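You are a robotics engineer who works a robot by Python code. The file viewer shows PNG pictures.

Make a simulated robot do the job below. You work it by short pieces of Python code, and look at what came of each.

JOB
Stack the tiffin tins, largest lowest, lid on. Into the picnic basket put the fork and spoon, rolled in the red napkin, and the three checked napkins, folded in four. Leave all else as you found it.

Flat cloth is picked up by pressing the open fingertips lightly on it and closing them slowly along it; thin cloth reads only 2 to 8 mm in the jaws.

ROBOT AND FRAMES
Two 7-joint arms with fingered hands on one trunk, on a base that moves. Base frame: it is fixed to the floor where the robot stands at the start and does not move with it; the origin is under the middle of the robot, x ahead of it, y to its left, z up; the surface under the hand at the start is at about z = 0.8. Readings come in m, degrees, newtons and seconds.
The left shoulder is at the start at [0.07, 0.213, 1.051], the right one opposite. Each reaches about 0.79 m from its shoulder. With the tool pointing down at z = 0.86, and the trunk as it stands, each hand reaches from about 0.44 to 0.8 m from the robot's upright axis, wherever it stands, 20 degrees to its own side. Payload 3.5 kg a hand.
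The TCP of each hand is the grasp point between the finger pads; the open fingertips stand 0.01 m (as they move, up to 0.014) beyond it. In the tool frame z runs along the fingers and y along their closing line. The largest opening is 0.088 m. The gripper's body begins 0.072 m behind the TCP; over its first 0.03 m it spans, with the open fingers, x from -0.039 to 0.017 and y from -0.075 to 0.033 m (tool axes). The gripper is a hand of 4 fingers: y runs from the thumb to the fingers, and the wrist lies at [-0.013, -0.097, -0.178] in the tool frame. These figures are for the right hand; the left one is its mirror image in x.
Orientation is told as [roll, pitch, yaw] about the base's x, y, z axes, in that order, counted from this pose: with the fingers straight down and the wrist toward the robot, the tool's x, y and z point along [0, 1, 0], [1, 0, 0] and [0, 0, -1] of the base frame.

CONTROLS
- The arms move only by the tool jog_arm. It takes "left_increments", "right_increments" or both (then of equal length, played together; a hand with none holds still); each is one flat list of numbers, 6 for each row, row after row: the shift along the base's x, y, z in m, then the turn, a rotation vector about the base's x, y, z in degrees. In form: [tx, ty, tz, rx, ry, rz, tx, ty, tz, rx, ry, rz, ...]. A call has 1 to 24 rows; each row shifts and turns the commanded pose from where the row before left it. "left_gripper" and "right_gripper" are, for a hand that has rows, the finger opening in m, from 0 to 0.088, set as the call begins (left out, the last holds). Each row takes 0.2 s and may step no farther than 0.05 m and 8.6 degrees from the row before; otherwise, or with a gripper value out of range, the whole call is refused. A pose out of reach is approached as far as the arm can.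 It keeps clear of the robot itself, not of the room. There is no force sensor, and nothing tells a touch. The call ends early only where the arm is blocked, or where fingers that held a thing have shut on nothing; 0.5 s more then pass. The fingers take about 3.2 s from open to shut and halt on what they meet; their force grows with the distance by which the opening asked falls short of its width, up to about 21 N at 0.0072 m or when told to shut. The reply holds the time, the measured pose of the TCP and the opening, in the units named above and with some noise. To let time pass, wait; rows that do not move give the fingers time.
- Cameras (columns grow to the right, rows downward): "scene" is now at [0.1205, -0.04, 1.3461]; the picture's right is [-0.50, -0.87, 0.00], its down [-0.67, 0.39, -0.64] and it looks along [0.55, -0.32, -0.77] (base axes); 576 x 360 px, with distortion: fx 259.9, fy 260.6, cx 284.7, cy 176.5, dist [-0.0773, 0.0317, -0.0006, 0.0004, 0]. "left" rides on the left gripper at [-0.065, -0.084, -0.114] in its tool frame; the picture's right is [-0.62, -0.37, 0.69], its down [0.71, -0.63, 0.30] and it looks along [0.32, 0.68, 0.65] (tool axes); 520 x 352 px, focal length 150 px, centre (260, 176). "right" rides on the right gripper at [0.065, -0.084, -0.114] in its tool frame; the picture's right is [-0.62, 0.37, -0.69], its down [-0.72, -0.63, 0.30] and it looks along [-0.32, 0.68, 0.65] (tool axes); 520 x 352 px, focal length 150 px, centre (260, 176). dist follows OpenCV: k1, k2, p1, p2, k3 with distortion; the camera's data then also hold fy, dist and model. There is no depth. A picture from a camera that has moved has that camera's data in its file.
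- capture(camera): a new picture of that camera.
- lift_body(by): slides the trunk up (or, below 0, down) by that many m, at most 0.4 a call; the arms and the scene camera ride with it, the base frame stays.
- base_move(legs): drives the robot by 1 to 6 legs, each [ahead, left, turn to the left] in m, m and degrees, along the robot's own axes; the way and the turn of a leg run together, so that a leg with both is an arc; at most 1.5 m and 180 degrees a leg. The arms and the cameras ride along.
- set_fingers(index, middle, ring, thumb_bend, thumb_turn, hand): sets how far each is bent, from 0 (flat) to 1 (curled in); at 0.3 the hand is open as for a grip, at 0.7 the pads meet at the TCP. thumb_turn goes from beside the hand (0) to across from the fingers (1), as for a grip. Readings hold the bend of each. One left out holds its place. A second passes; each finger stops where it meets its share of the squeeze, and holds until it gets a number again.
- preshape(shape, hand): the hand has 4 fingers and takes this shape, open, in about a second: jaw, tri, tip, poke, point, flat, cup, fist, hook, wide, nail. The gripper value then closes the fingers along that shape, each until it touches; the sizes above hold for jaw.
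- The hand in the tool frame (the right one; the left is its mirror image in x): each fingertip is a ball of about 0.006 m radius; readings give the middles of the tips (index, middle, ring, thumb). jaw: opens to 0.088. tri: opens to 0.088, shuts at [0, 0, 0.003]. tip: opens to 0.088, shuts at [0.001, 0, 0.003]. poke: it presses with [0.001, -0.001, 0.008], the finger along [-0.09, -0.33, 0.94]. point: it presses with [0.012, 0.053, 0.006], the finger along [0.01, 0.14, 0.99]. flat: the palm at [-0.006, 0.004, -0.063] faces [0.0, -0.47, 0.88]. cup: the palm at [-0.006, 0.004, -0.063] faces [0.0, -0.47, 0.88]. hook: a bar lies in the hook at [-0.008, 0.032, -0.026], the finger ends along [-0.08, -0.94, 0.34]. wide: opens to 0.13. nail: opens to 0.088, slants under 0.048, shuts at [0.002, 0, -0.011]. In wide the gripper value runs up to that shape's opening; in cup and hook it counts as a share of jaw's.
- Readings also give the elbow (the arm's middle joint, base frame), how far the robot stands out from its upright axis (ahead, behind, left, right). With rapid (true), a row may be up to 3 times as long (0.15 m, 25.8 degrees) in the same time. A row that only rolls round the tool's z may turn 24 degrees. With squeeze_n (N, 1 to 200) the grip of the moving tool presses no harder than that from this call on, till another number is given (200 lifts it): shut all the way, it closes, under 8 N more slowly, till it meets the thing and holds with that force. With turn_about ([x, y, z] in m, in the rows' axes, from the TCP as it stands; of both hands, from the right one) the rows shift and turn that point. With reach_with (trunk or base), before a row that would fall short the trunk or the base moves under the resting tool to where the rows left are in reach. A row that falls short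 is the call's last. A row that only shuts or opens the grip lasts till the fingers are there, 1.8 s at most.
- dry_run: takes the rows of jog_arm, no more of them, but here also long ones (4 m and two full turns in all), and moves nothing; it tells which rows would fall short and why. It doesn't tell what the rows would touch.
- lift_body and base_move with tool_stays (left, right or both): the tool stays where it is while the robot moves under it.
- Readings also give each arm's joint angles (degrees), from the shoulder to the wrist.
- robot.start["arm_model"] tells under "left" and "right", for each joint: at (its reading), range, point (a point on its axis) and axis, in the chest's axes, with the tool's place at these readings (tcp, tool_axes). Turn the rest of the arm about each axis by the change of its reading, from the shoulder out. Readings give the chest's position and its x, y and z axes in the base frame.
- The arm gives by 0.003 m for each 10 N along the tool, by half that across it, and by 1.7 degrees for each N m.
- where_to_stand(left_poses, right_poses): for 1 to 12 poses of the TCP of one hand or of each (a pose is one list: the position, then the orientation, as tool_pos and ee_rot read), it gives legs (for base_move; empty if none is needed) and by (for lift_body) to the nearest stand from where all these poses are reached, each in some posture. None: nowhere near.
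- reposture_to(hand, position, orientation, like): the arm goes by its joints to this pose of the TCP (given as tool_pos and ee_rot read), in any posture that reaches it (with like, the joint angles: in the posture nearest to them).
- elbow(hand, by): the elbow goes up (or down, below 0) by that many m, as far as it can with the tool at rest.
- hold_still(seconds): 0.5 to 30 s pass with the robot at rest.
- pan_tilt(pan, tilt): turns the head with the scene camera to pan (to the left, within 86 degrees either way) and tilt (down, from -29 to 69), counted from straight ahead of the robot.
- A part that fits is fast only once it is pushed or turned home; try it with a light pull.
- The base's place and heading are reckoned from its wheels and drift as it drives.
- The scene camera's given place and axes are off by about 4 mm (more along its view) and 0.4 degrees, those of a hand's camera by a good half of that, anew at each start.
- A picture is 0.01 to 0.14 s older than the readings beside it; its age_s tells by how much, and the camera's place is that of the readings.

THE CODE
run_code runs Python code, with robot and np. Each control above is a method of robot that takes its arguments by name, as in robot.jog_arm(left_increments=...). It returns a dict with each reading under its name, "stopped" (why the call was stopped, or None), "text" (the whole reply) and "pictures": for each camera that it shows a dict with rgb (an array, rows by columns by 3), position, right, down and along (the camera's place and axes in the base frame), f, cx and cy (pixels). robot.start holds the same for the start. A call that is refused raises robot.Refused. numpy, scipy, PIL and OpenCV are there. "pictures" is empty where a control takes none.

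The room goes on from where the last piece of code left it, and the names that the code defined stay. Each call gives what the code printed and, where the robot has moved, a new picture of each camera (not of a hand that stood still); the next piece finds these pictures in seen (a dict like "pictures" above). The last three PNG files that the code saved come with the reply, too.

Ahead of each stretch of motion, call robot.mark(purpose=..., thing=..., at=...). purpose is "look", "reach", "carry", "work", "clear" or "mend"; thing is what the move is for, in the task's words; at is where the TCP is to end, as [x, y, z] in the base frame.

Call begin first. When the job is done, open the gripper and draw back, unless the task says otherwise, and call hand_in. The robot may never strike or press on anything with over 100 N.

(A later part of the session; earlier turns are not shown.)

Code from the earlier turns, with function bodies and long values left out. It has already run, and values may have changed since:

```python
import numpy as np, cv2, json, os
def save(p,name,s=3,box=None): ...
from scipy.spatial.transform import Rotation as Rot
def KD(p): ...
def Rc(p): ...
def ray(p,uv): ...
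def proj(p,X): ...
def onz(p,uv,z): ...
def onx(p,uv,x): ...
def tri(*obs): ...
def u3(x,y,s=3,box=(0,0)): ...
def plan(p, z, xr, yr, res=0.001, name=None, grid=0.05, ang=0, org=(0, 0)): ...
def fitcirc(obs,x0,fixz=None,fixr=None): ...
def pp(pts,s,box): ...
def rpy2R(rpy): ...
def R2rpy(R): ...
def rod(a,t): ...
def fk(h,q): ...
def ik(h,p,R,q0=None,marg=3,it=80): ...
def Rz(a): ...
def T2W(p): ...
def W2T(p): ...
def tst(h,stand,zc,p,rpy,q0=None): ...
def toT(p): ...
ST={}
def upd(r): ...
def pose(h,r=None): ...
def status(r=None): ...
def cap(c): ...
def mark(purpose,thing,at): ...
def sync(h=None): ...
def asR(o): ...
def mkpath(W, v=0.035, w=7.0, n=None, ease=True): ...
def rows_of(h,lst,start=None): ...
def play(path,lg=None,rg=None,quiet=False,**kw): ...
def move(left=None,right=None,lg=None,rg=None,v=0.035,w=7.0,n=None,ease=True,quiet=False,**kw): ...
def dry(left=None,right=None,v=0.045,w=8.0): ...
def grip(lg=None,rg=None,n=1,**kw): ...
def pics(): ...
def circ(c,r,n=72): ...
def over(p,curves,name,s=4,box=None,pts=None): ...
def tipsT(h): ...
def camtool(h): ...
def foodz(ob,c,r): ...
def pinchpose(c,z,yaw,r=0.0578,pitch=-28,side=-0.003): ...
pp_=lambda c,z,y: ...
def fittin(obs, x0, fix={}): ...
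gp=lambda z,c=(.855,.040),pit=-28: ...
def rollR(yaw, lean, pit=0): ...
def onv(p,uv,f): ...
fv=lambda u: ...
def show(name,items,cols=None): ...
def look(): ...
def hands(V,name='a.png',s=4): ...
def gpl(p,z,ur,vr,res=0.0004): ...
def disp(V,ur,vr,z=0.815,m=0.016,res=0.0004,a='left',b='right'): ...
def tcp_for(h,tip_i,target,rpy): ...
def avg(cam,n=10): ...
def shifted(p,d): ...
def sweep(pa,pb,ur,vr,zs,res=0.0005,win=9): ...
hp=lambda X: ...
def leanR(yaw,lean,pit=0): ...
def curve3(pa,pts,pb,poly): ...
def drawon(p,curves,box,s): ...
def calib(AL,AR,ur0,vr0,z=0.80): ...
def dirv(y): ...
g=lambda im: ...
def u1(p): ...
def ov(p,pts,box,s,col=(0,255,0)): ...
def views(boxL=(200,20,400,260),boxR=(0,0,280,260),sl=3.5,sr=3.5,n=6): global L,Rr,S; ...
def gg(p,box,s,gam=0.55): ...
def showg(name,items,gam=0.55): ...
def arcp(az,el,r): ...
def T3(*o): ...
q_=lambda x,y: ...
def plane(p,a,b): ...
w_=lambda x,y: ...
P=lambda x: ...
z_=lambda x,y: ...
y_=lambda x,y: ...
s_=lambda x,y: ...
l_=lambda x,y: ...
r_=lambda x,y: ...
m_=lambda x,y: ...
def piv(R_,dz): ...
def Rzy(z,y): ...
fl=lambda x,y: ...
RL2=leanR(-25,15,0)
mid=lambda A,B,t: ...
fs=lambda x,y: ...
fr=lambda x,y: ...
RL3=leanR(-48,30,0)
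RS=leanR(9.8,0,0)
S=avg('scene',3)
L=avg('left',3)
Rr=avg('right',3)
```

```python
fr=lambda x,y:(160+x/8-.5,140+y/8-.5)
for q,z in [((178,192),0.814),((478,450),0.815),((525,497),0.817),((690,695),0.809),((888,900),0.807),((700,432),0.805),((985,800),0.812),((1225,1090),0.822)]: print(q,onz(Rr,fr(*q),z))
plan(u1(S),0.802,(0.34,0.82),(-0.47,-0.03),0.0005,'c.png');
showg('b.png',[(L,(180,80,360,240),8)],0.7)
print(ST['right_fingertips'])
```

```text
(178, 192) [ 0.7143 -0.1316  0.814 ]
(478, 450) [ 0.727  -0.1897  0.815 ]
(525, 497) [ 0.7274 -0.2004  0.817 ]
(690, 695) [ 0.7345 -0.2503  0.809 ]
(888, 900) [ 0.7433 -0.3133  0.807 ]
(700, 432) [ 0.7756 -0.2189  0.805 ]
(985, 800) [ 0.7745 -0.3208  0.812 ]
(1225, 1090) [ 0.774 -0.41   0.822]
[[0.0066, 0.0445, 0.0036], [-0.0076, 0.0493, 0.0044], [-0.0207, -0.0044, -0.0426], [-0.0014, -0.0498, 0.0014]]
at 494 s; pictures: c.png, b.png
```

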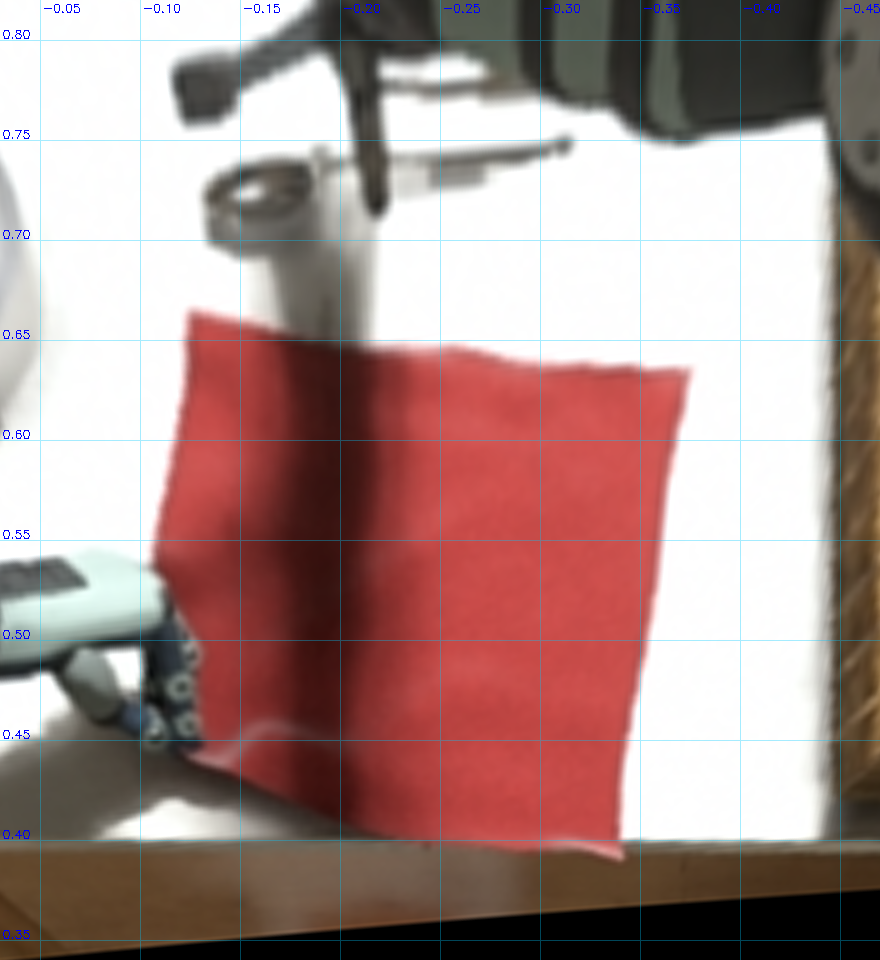

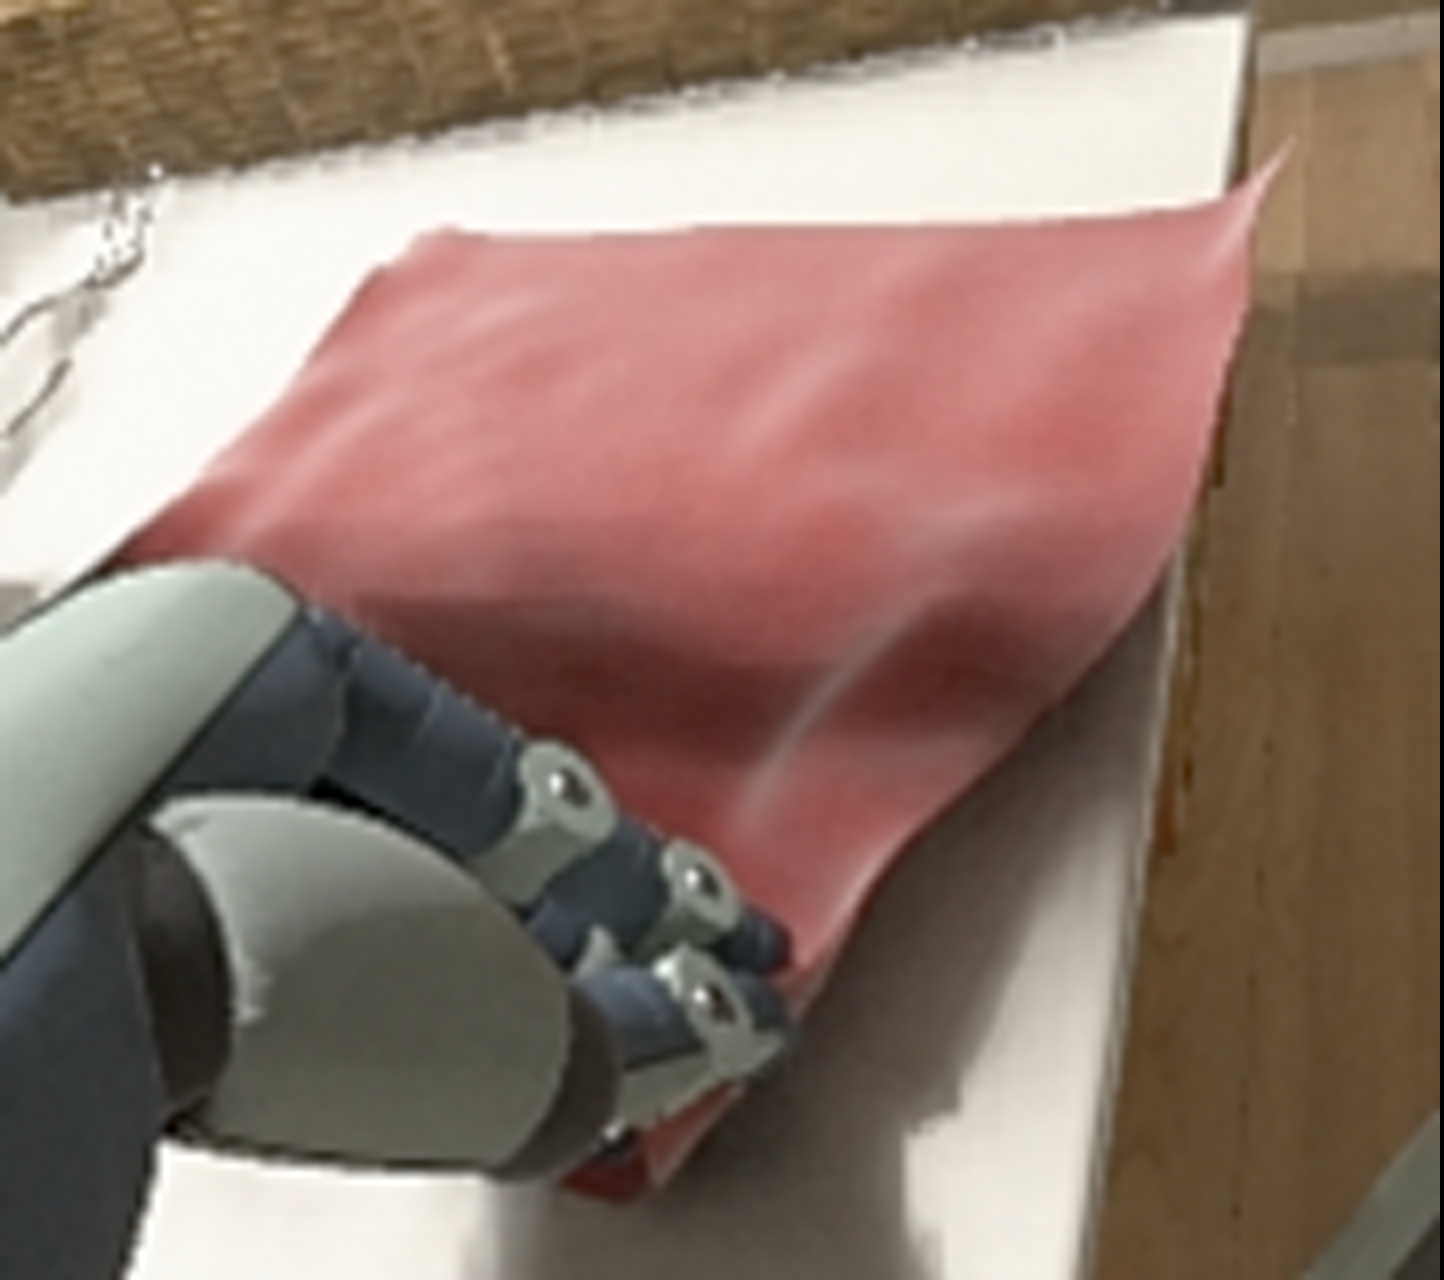

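```python
pS=np.array([0.7268,-0.2022,0.8108])
move(right=[(pS+[0,0,0.025],RS),(pS,RS)],rg=0.026,v=0.009)
Rr=avg('right',2)
showg('b.png',[(Rr,(190,140,330,290),7)],0.6)
print(tipsT('right'))
```

```text
right rows 9 at [ 0.7286 -0.2025  0.8121] [ 0.3  0.3 10. ] w 0.0273 err [ 1.8 -0.3  1.3] 0.5 t 500.1
[[ 0.7461 -0.1923  0.8092]
 [ 0.748  -0.208   0.8092]
 [ 0.7258 -0.2247  0.8585]
 [ 0.7101 -0.2058  0.8103]]
at 500 s; pictures: scene, right, b.png
```

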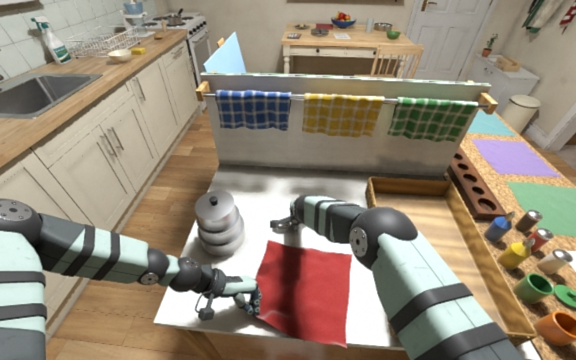

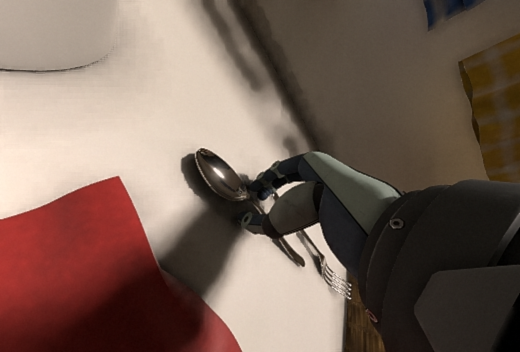

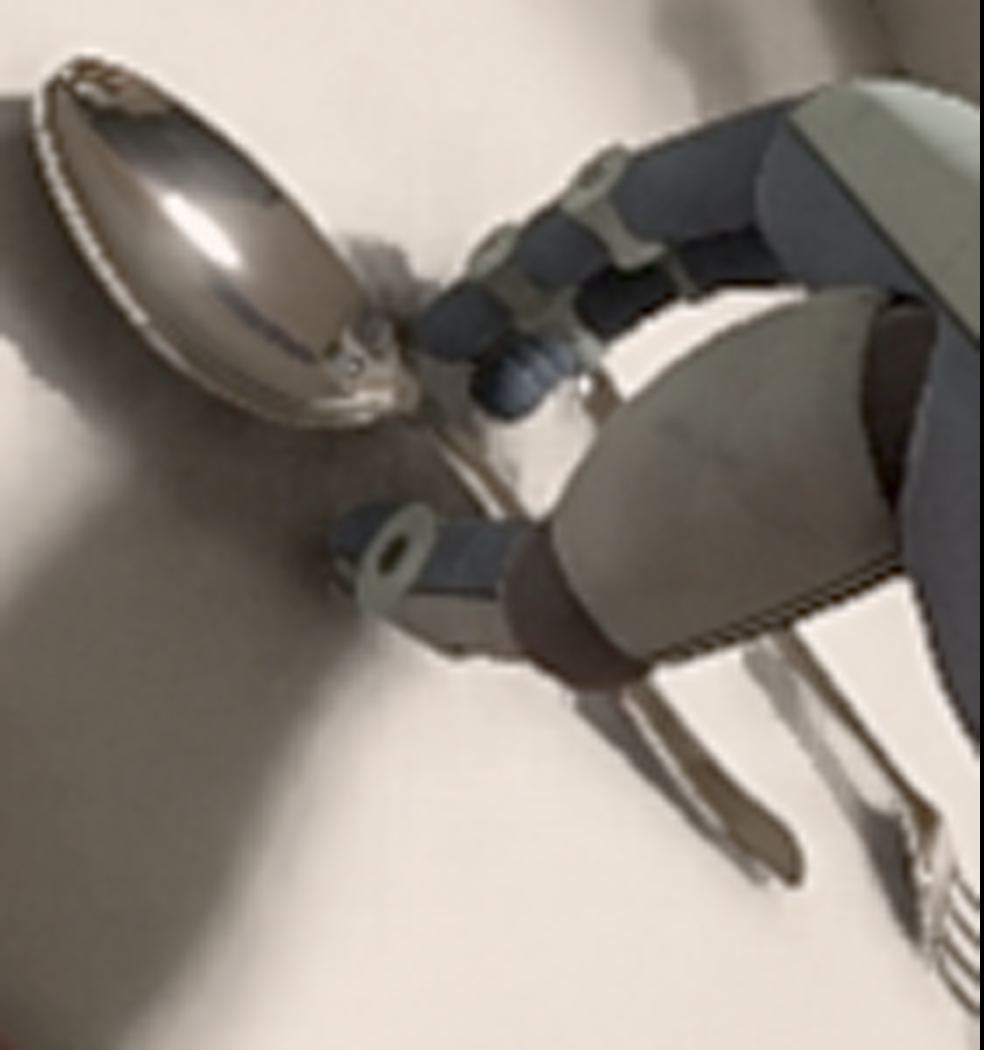

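```python
move(right=[(pS+[0,-0.0015,-0.0005],RS)],rg=0.0,n=1,squeeze_n=10)
grip(rg=0.0)
mark('carry','spoon',(0.482,-0.205,0.816))
move(right=[(pS+[-0.005,-0.0015,0.04],RS)],v=0.012)
S=avg('scene',2);L=avg('left',2);Rr=avg('right',2)
showg('b.png',[(Rr,(180,130,340,300),6),(L,(90,80,230,220),7)],0.6)
print(tipsT('right'))
```

```text
right rows 1 at [ 0.7284 -0.2036  0.8121] [ 0.3  0.1 10. ] w 0.021 err [1.6 0.1 1.8] 0.4 t 502.6
right rows 1 at [ 0.729  -0.2036  0.8128] [ 0.3  0.1 10. ] w 0.0046 err [2.2 0.1 2.5] 0.4 t 503.3
right rows 5 at [ 0.7235 -0.204   0.852 ] [0.3 0.3 9.9] w 0.0 err [ 1.7 -0.3  1.2] 0.4 t 504.8
[[ 0.7241 -0.197   0.8495]
 [ 0.7249 -0.2122  0.8507]
 [ 0.7227 -0.2265  0.9049]
 [ 0.7186 -0.2048  0.8517]]
at 505 s; pictures: scene, right, b.png
```

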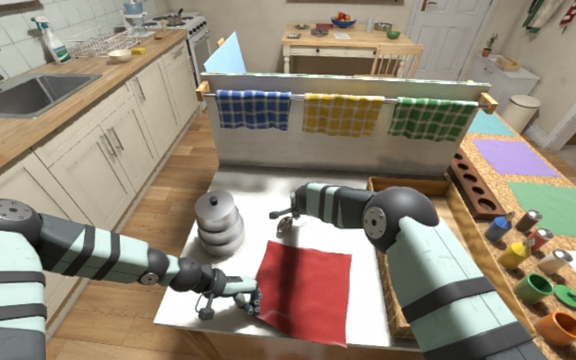

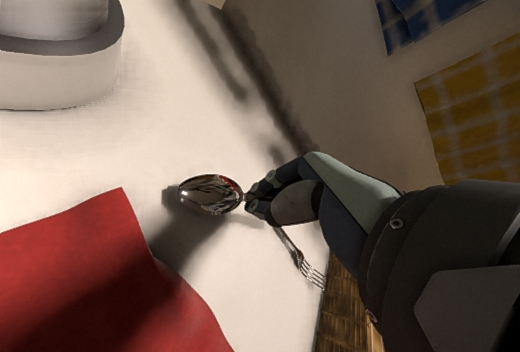

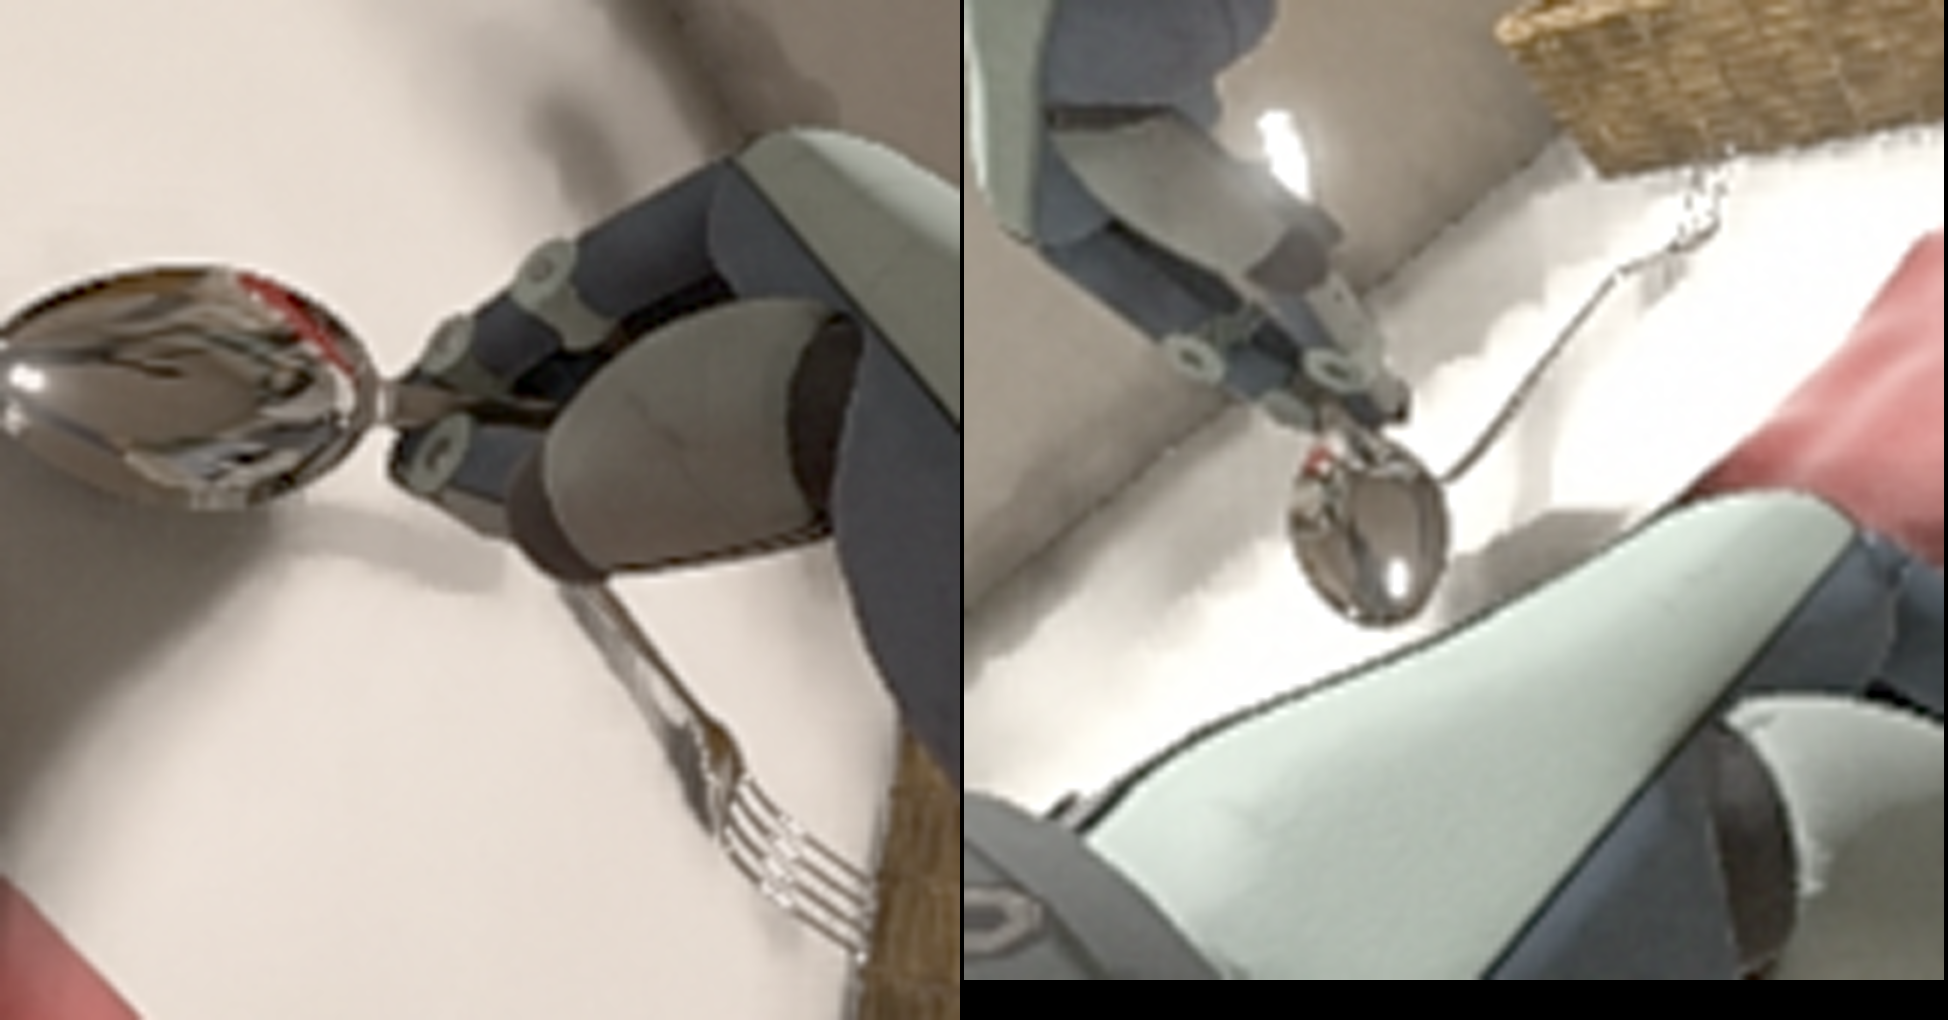

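```python
showg('b.png',[(Rr,(160,150,290,240),8),(L,(115,85,175,180),8)],0.7)
Ls=shifted(L,np.array([0.008,-0.002,0]))
print(T3((Rr,(177.5,194)),(Ls,(151,169.5))))
print(T3((Rr,(243,197)),(Ls,(143,140))))
print(onz(Ls,(134,96),0.92))
showg('a.png',[(S,(255,180,345,245),14)],0.8)
```

```text
(array([ 0.6847, -0.1539,  0.8221]), [0.0003, 0.0003])
(array([ 0.7157, -0.1934,  0.8552]), [0.0031, 0.0031])
[ 0.6589 -0.2118  0.92  ]
at 505 s; pictures: b.png, a.png
```

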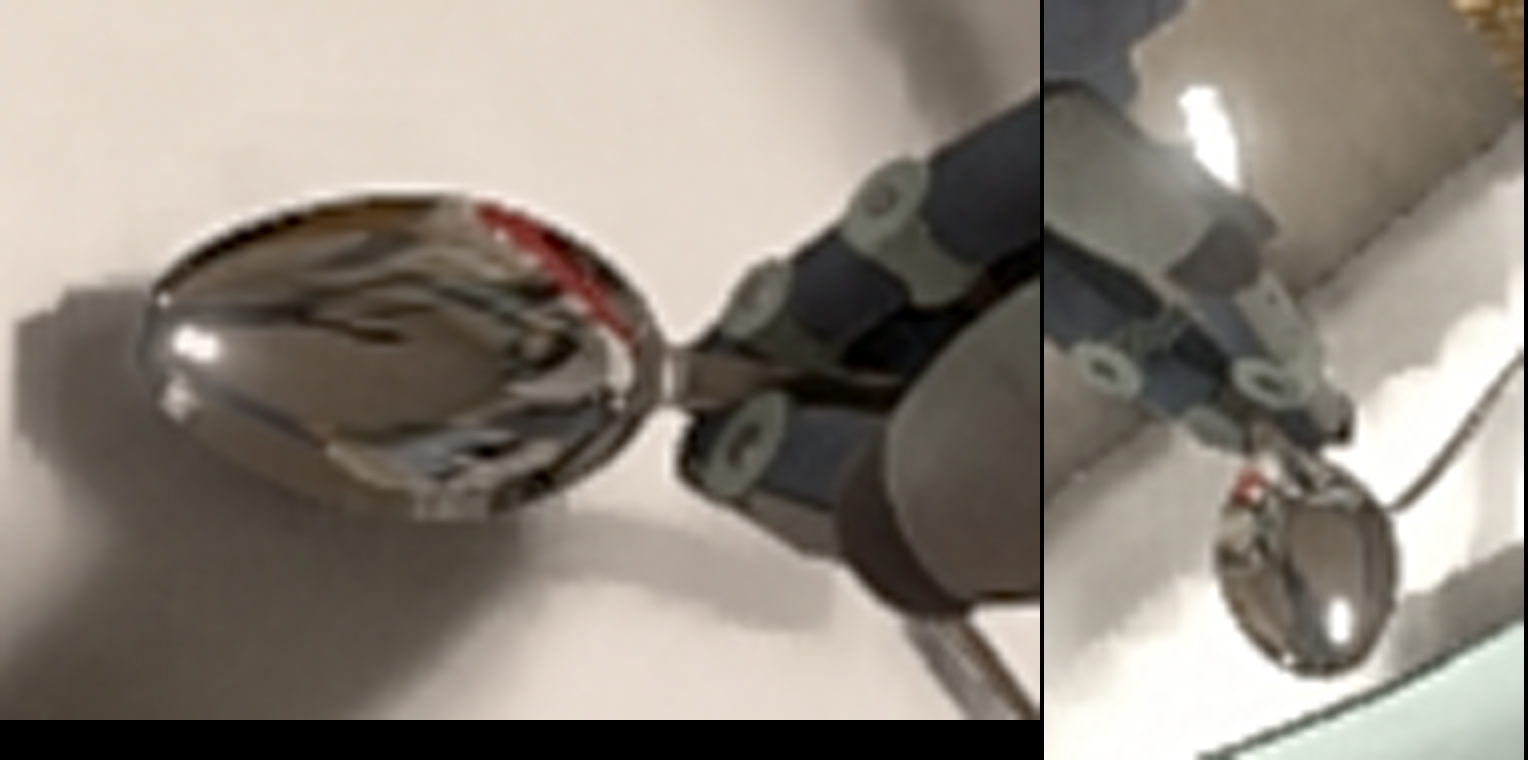

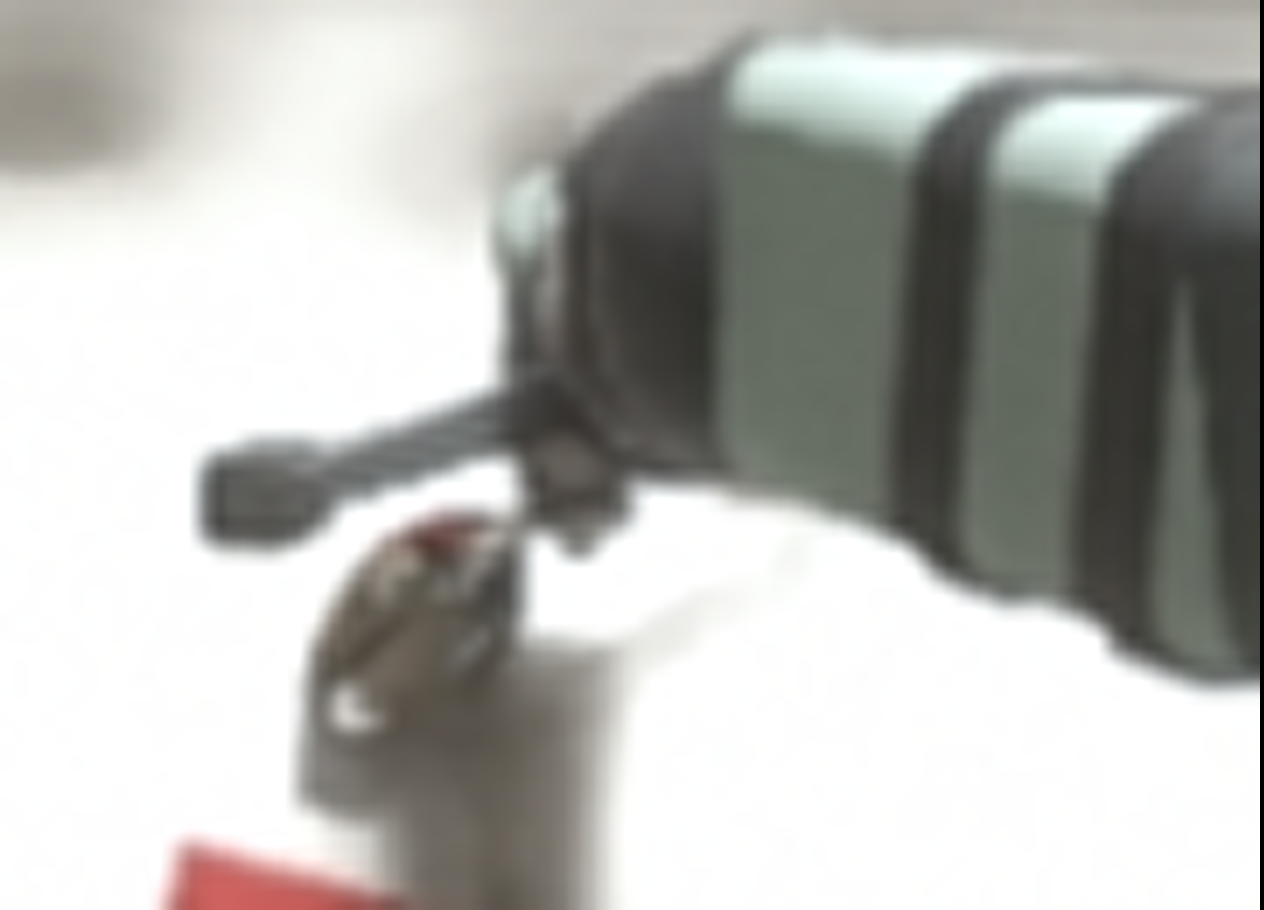

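```python
tipS=np.array([0.6847,-0.1539,0.8221]);rootS=np.array([0.716,-0.193,0.855])
d=(tipS-rootS);print(np.linalg.norm(d));d/=np.linalg.norm(d)
ht=tipS-0.188*d-[0,0,0.007];print(ht,proj(Ls,ht),proj(S,ht))
e1=np.array([0.991,-0.13,0]);e2=np.array([0.13,0.991,0])
pr,Rr_=pose('right')
for tgt in [e2,e2*0.98+np.array([0,0,-0.17])]:
  ax=np.cross(d,tgt);Q=Rot.from_rotvec(ax/np.linalg.norm(ax)*np.arccos(d@tgt/np.linalg.norm(tgt)))
  for roll in (0,-15,15):
    Rn=(Rot.from_rotvec(e2*np.radians(roll))*Q).as_matrix()@Rr_
    tcp=np.array([0.482,-0.205,0.82])
    print(roll,np.round(R2rpy(Rn),1),'z',Rn[:,2].round(2),'y',Rn[:,1].round(2),'cam',(tcp+Rn@[0.065,-0.084,-0.114]).round(3),'wr',(tcp+Rn@[-0.013,-0.097,-0.178]).round(3),'tip',(tcp+Rn@Rr_.T@(tipS-pr)).round(3))
pl,Rl=pose('left');print('left cam',pl+Rl@[-0.065,-0.084,-0.114],'knuckle',pl+Rl@[0,0.035,-0.06],'body',pl+Rl@[0.01,-0.02,-0.1])
```

```text
0.05992420212234782
[ 0.7829 -0.2766  0.9183] [[126.0534  90.2558]] [[320.9053 188.354 ]]
0 [ 36.2   2.3 -31. ] z [ 0.28  0.52 -0.81] y [ 0.86 -0.52 -0.04] cam [ 0.407 -0.177  0.954] wr [ 0.344 -0.257  0.96 ] tip [ 0.49  -0.136  0.83 ]
-15 [ 42.3 -11.4 -31.5] z [ 0.48  0.5  -0.72] y [ 0.84 -0.51  0.2 ] cam [ 0.375 -0.173  0.929] wr [ 0.313 -0.253  0.921] tip [ 0.487 -0.136  0.829]
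15 [ 30.1  16.  -32. ] z [ 0.06  0.55 -0.83] y [ 0.81 -0.51 -0.28] cam [ 0.444 -0.182  0.969] wr [ 0.384 -0.262  0.989] tip [ 0.492 -0.136  0.83 ]
0 [ 28.7  -4.9 -30.5] z [ 0.31  0.37 -0.87] y [ 0.86 -0.51  0.09] cam [ 0.401 -0.155  0.943] wr [ 0.338 -0.233  0.961] tip [ 0.489 -0.135  0.818]
-15 [ 34.8 -18.7 -31.8] z [ 0.52  0.35 -0.78] y [ 0.8  -0.5   0.32] cam [ 0.373 -0.151  0.917] wr [ 0.307 -0.229  0.92 ] tip [ 0.49  -0.135  0.817]
15 [ 22.8   8.8 -30.8] z [ 0.08  0.41 -0.91] y [ 0.85 -0.51 -0.15] cam [ 0.436 -0.159  0.962] wr [ 0.379 -0.238  0.992] tip [ 0.489 -0.135  0.818]
left cam [ 0.3837 -0.0593  0.9543] knuckle [ 0.4852 -0.128   0.8751] body [ 0.4696 -0.0679  0.9047]
at 505 s; pictures: none, as the robot has not moved
```

```python
RSp=rpy2R([32,8,-31])
w=[((0.66,-0.215,0.868),mid(RS,RSp,0.25)),((0.55,-0.225,0.862),mid(RS,RSp,0.8)),((0.487,-0.212,0.838),RSp)]
dry(right=w+[((0.482,-0.203,0.819),RSp)])
move(right=w,v=0.022,w=5)
S=avg('scene',2);L=avg('left',2);Rr=avg('right',2)
showg('b.png',[(Rr,(120,100,380,330),4),(L,(160,60,380,260),4)],0.6)
showg('a.png',[(S,(220,220,400,355),8)],0.7)
print(tipsT('right'))
```

```text
every row is in reach
right fingertips at the last pose, as now bent (base frame): [[0.446, -0.281, 0.822], [0.435, -0.288, 0.815], [0.41, -0.322, 0.856], [0.438, -0.282, 0.82]]
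right rows 13 at [ 0.488  -0.2117  0.8402] [ 32.2   7.8 -30.6] w 0.0 err [1.  0.3 2.2] 0.5 t 509.2
[[ 0.4934 -0.2067  0.8414]
 [ 0.4839 -0.2155  0.8353]
 [ 0.4653 -0.252   0.8752]
 [ 0.4866 -0.2085  0.8398]]
at 509 s; pictures: scene, right, b.png, a.png
```

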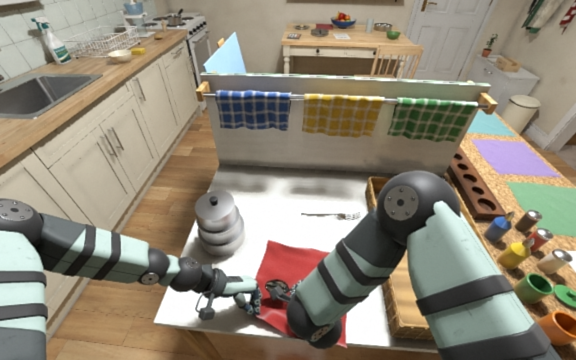

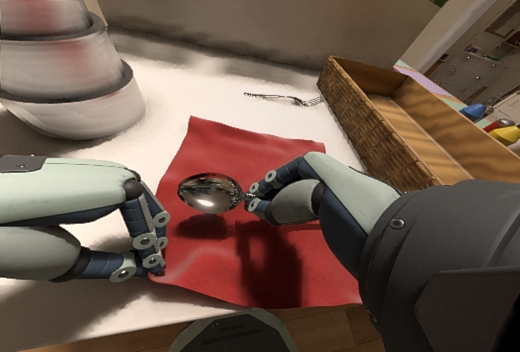

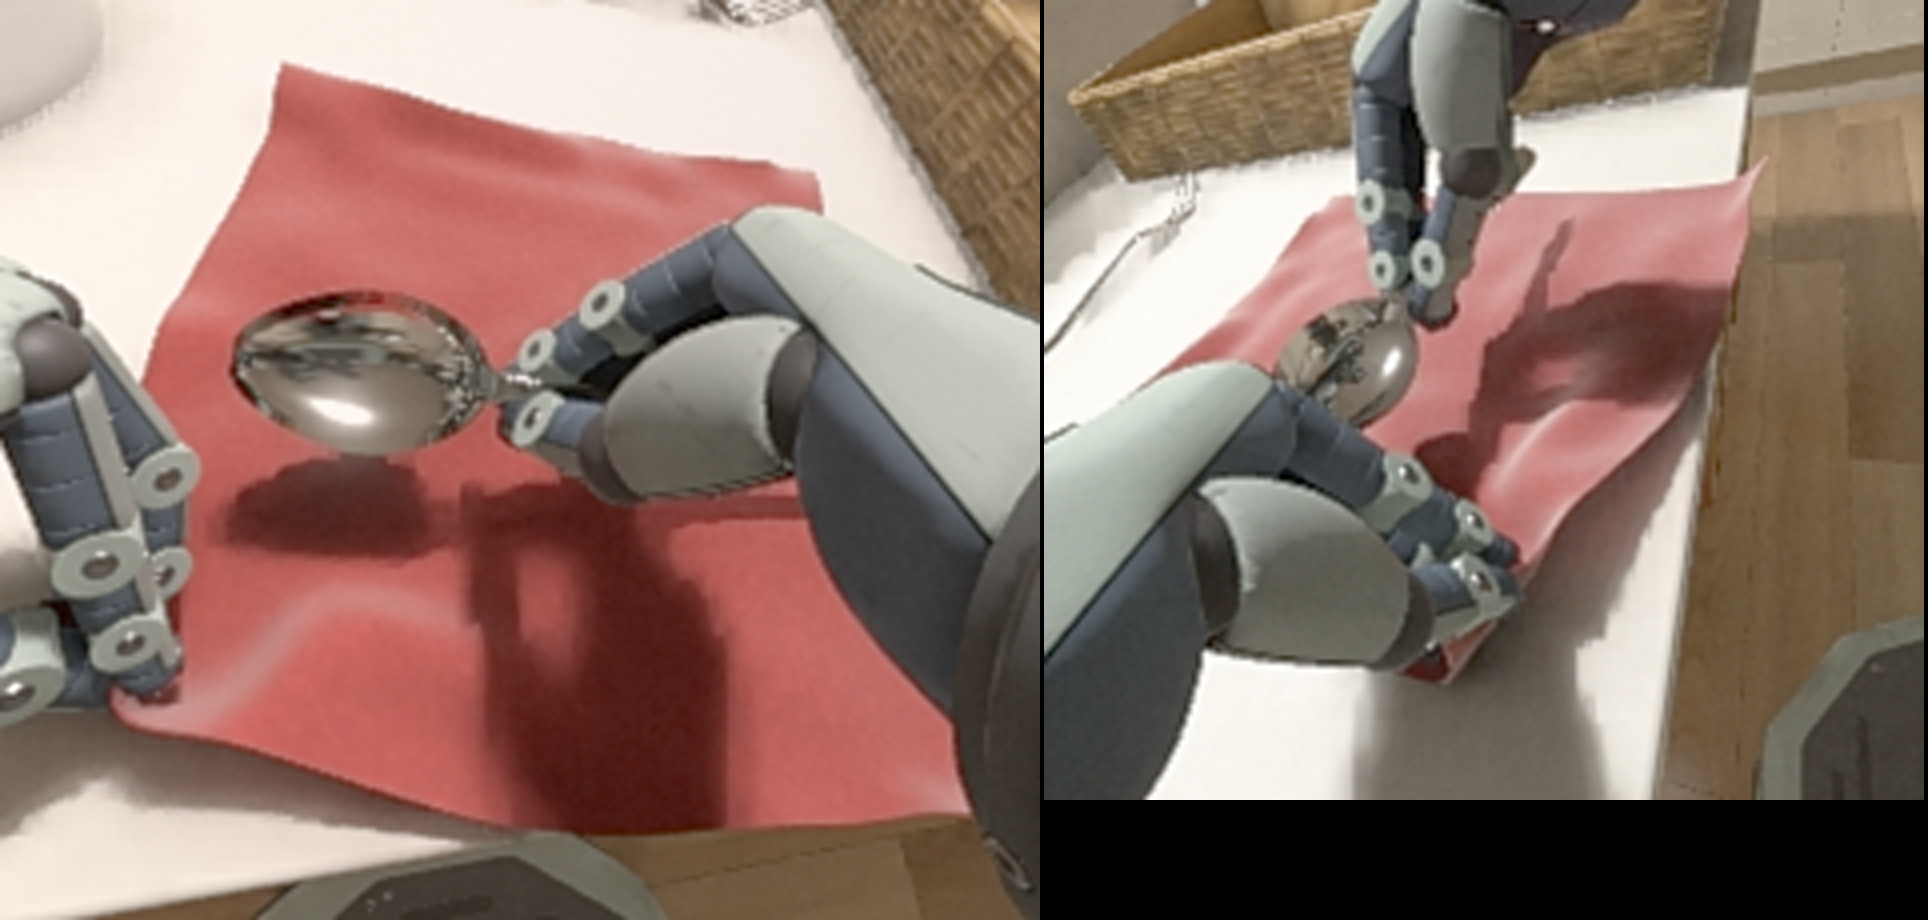

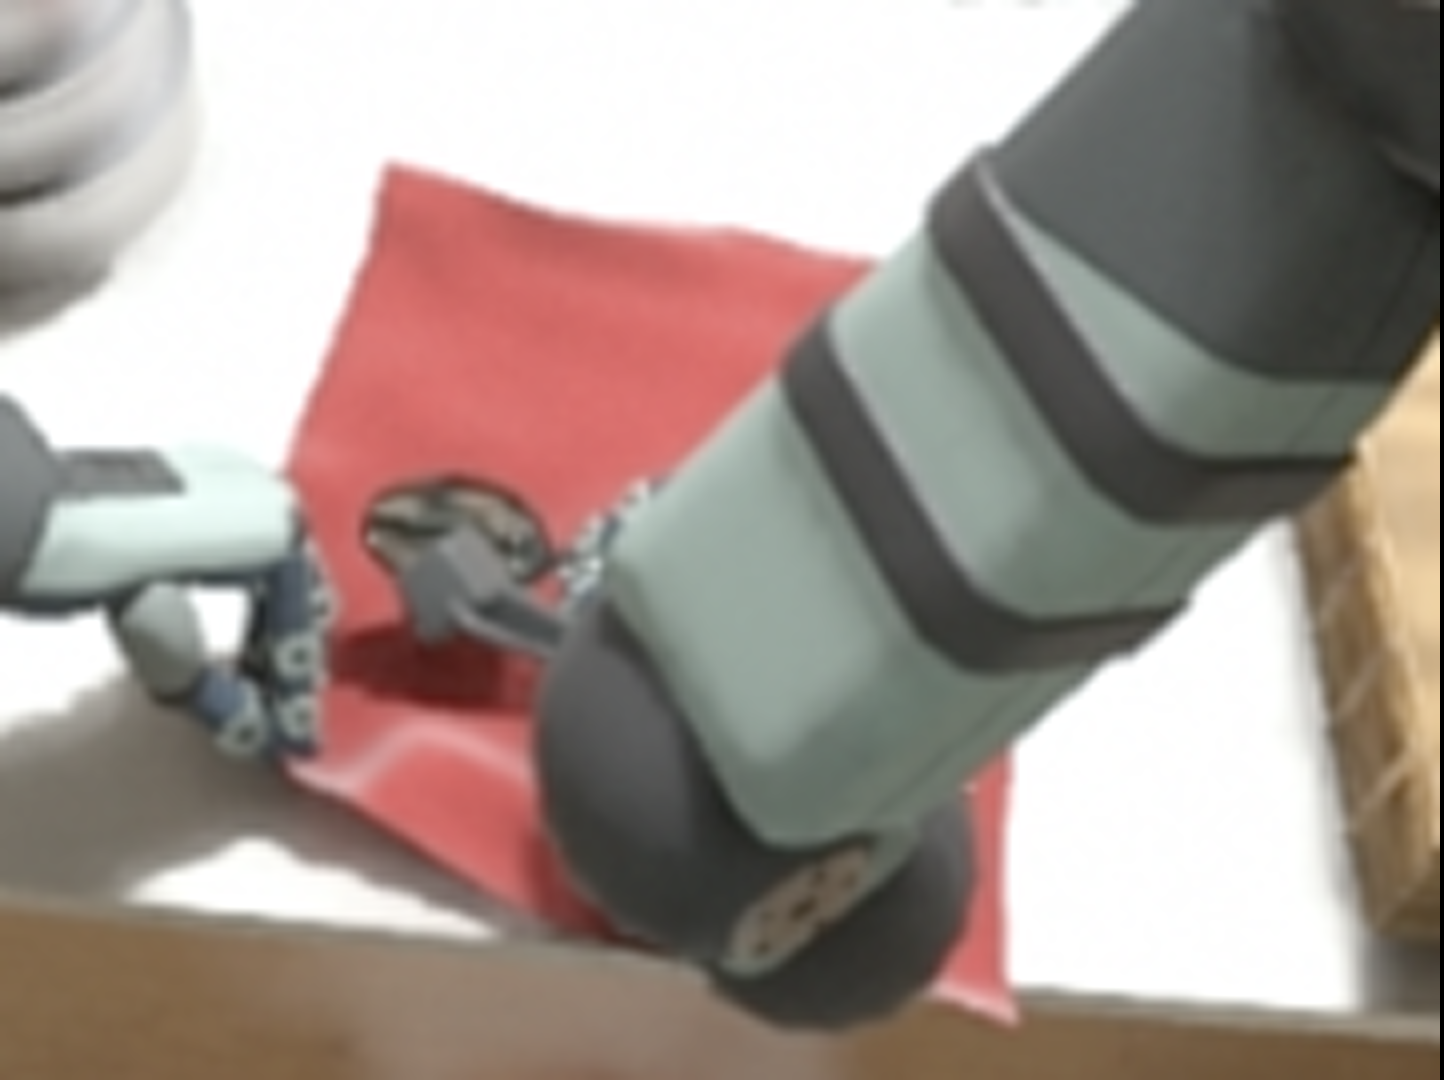

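```python
tipS=T3((S,(265.2,285)),(Rr,(178,191.3)));print(tipS);print(T3((S,(289,289)),(Rr,(243,196))))
Ls=shifted(L,np.array([0.008,-0.002,0]))
o,dd=ray(Ls,(281.5,97.5))
for t in np.arange(0.2,0.36,0.002):
    X=o+t*dd
    if abs(np.linalg.norm(X-tipS[0])-0.187)<0.001: print(X)
print(T3((S,(347,347.7)),(Ls,(341.3,99))))
```

```text
(array([ 0.5073, -0.1383,  0.8346]), [0.0011, 0.0011])
(array([ 0.4932, -0.2005,  0.8531]), [0.0018, 0.0018])
[ 0.4795 -0.3225  0.8371]
[ 0.4801 -0.3242  0.8363]
(array([ 0.3869, -0.339 ,  0.814 ]), [0.0006, 0.0006])
at 509 s; pictures: none, as the robot has not moved
```

```python
pp=np.array([0.476,-0.208,0.8165])
move(right=[(pp+[0,0,0.008],RSp),(pp,RSp)],v=0.008)
mark('clear','spoon',pp+[0,-0.01,0.05])
grip(rg=0.024)
L=avg('left',2);Rr=avg('right',2)
showg('b.png',[(Rr,(120,100,380,330),4),(L,(160,60,380,260),4)],0.6)
print(tipsT('right'))
```

```text
right rows 5 at [ 0.4776 -0.208   0.8183] [ 32.1   7.8 -30.6] w 0.0 err [ 1.6 -0.   1.8] 0.4 t 513.6
right rows 1 at [ 0.477  -0.2085  0.8178] [ 32.2   7.8 -30.6] w 0.0248 err [ 1.  -0.5  1.3] 0.5 t 515.3
[[ 0.4963 -0.2117  0.8173]
 [ 0.4902 -0.2197  0.8079]
 [ 0.4537 -0.2445  0.8472]
 [ 0.4616 -0.1979  0.8184]]
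at 515 s; pictures: scene, right, b.png
```

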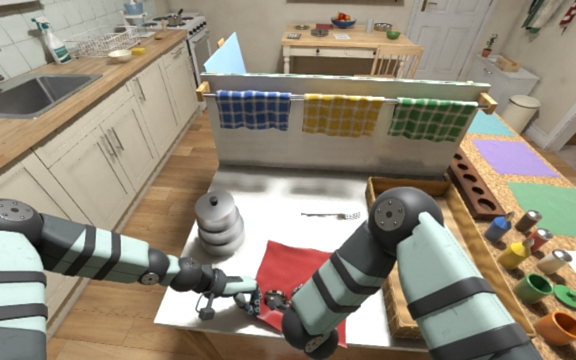

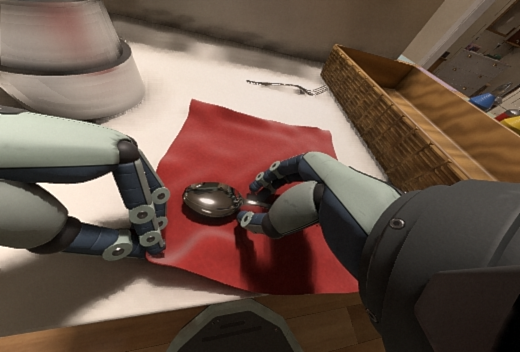

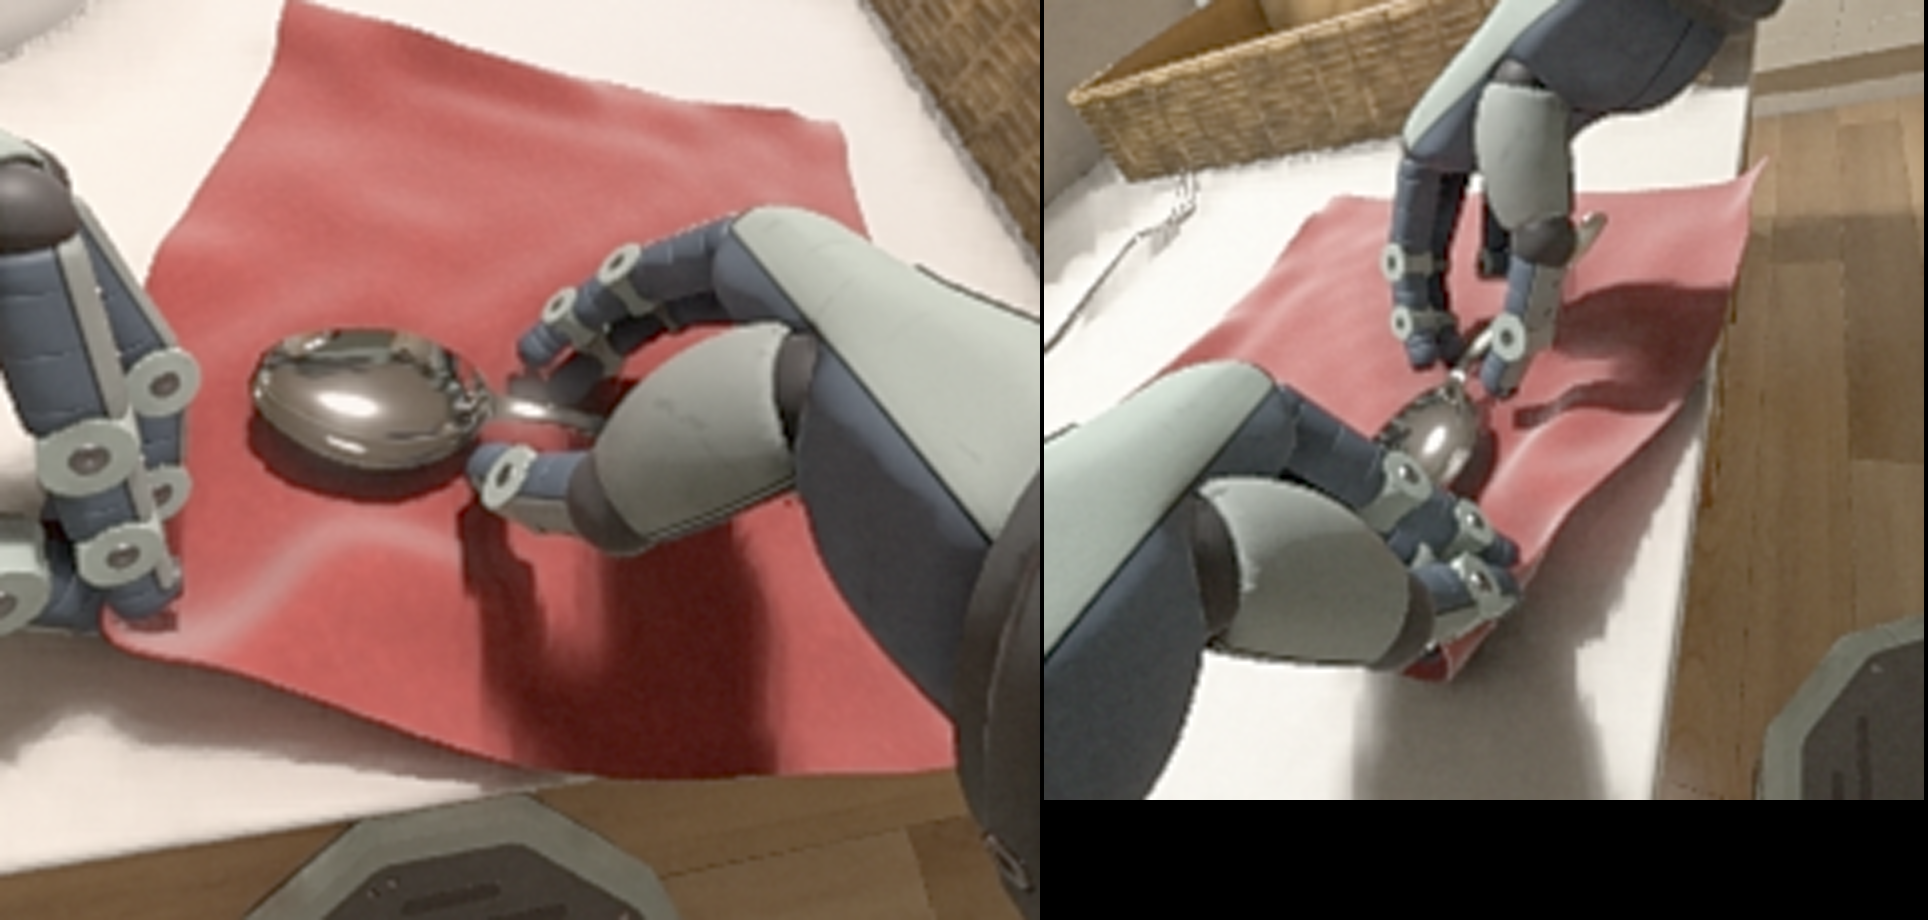

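```python
RF=leanR(0,0,0);pF=np.array([0.7735,-0.329,0.8105])
mark('reach','fork',pF)
move(right=[(pp+[0,-0.002,0.022],RSp),(pp+[0.03,-0.02,0.055],mid(RSp,RF,0.15)),((0.66,-0.29,0.885),mid(RSp,RF,0.7)),(pF+[0,0,0.04],RF)],v=0.035)
S=avg('scene',3);L=avg('left',2);Rr=avg('right',3)
showg('b.png',[(Rr,(180,120,360,330),7)],0.6)
plan(u1(S),0.806,(0.36,0.72),(-0.42,-0.06),0.0004,'c.png');
print(tipsT('right'))
```

```text
right rows 12 at [ 0.7748 -0.3283  0.8515] [0.2 0.4 0.1] w 0.0248 err [1.3 0.7 1. ] 0.5 t 518.2
[[ 0.793  -0.3211  0.8493]
 [ 0.793  -0.3346  0.8466]
 [ 0.7694 -0.3493  0.8987]
 [ 0.7562 -0.3282  0.8493]]
at 518 s; pictures: scene, right, b.png, c.png
```

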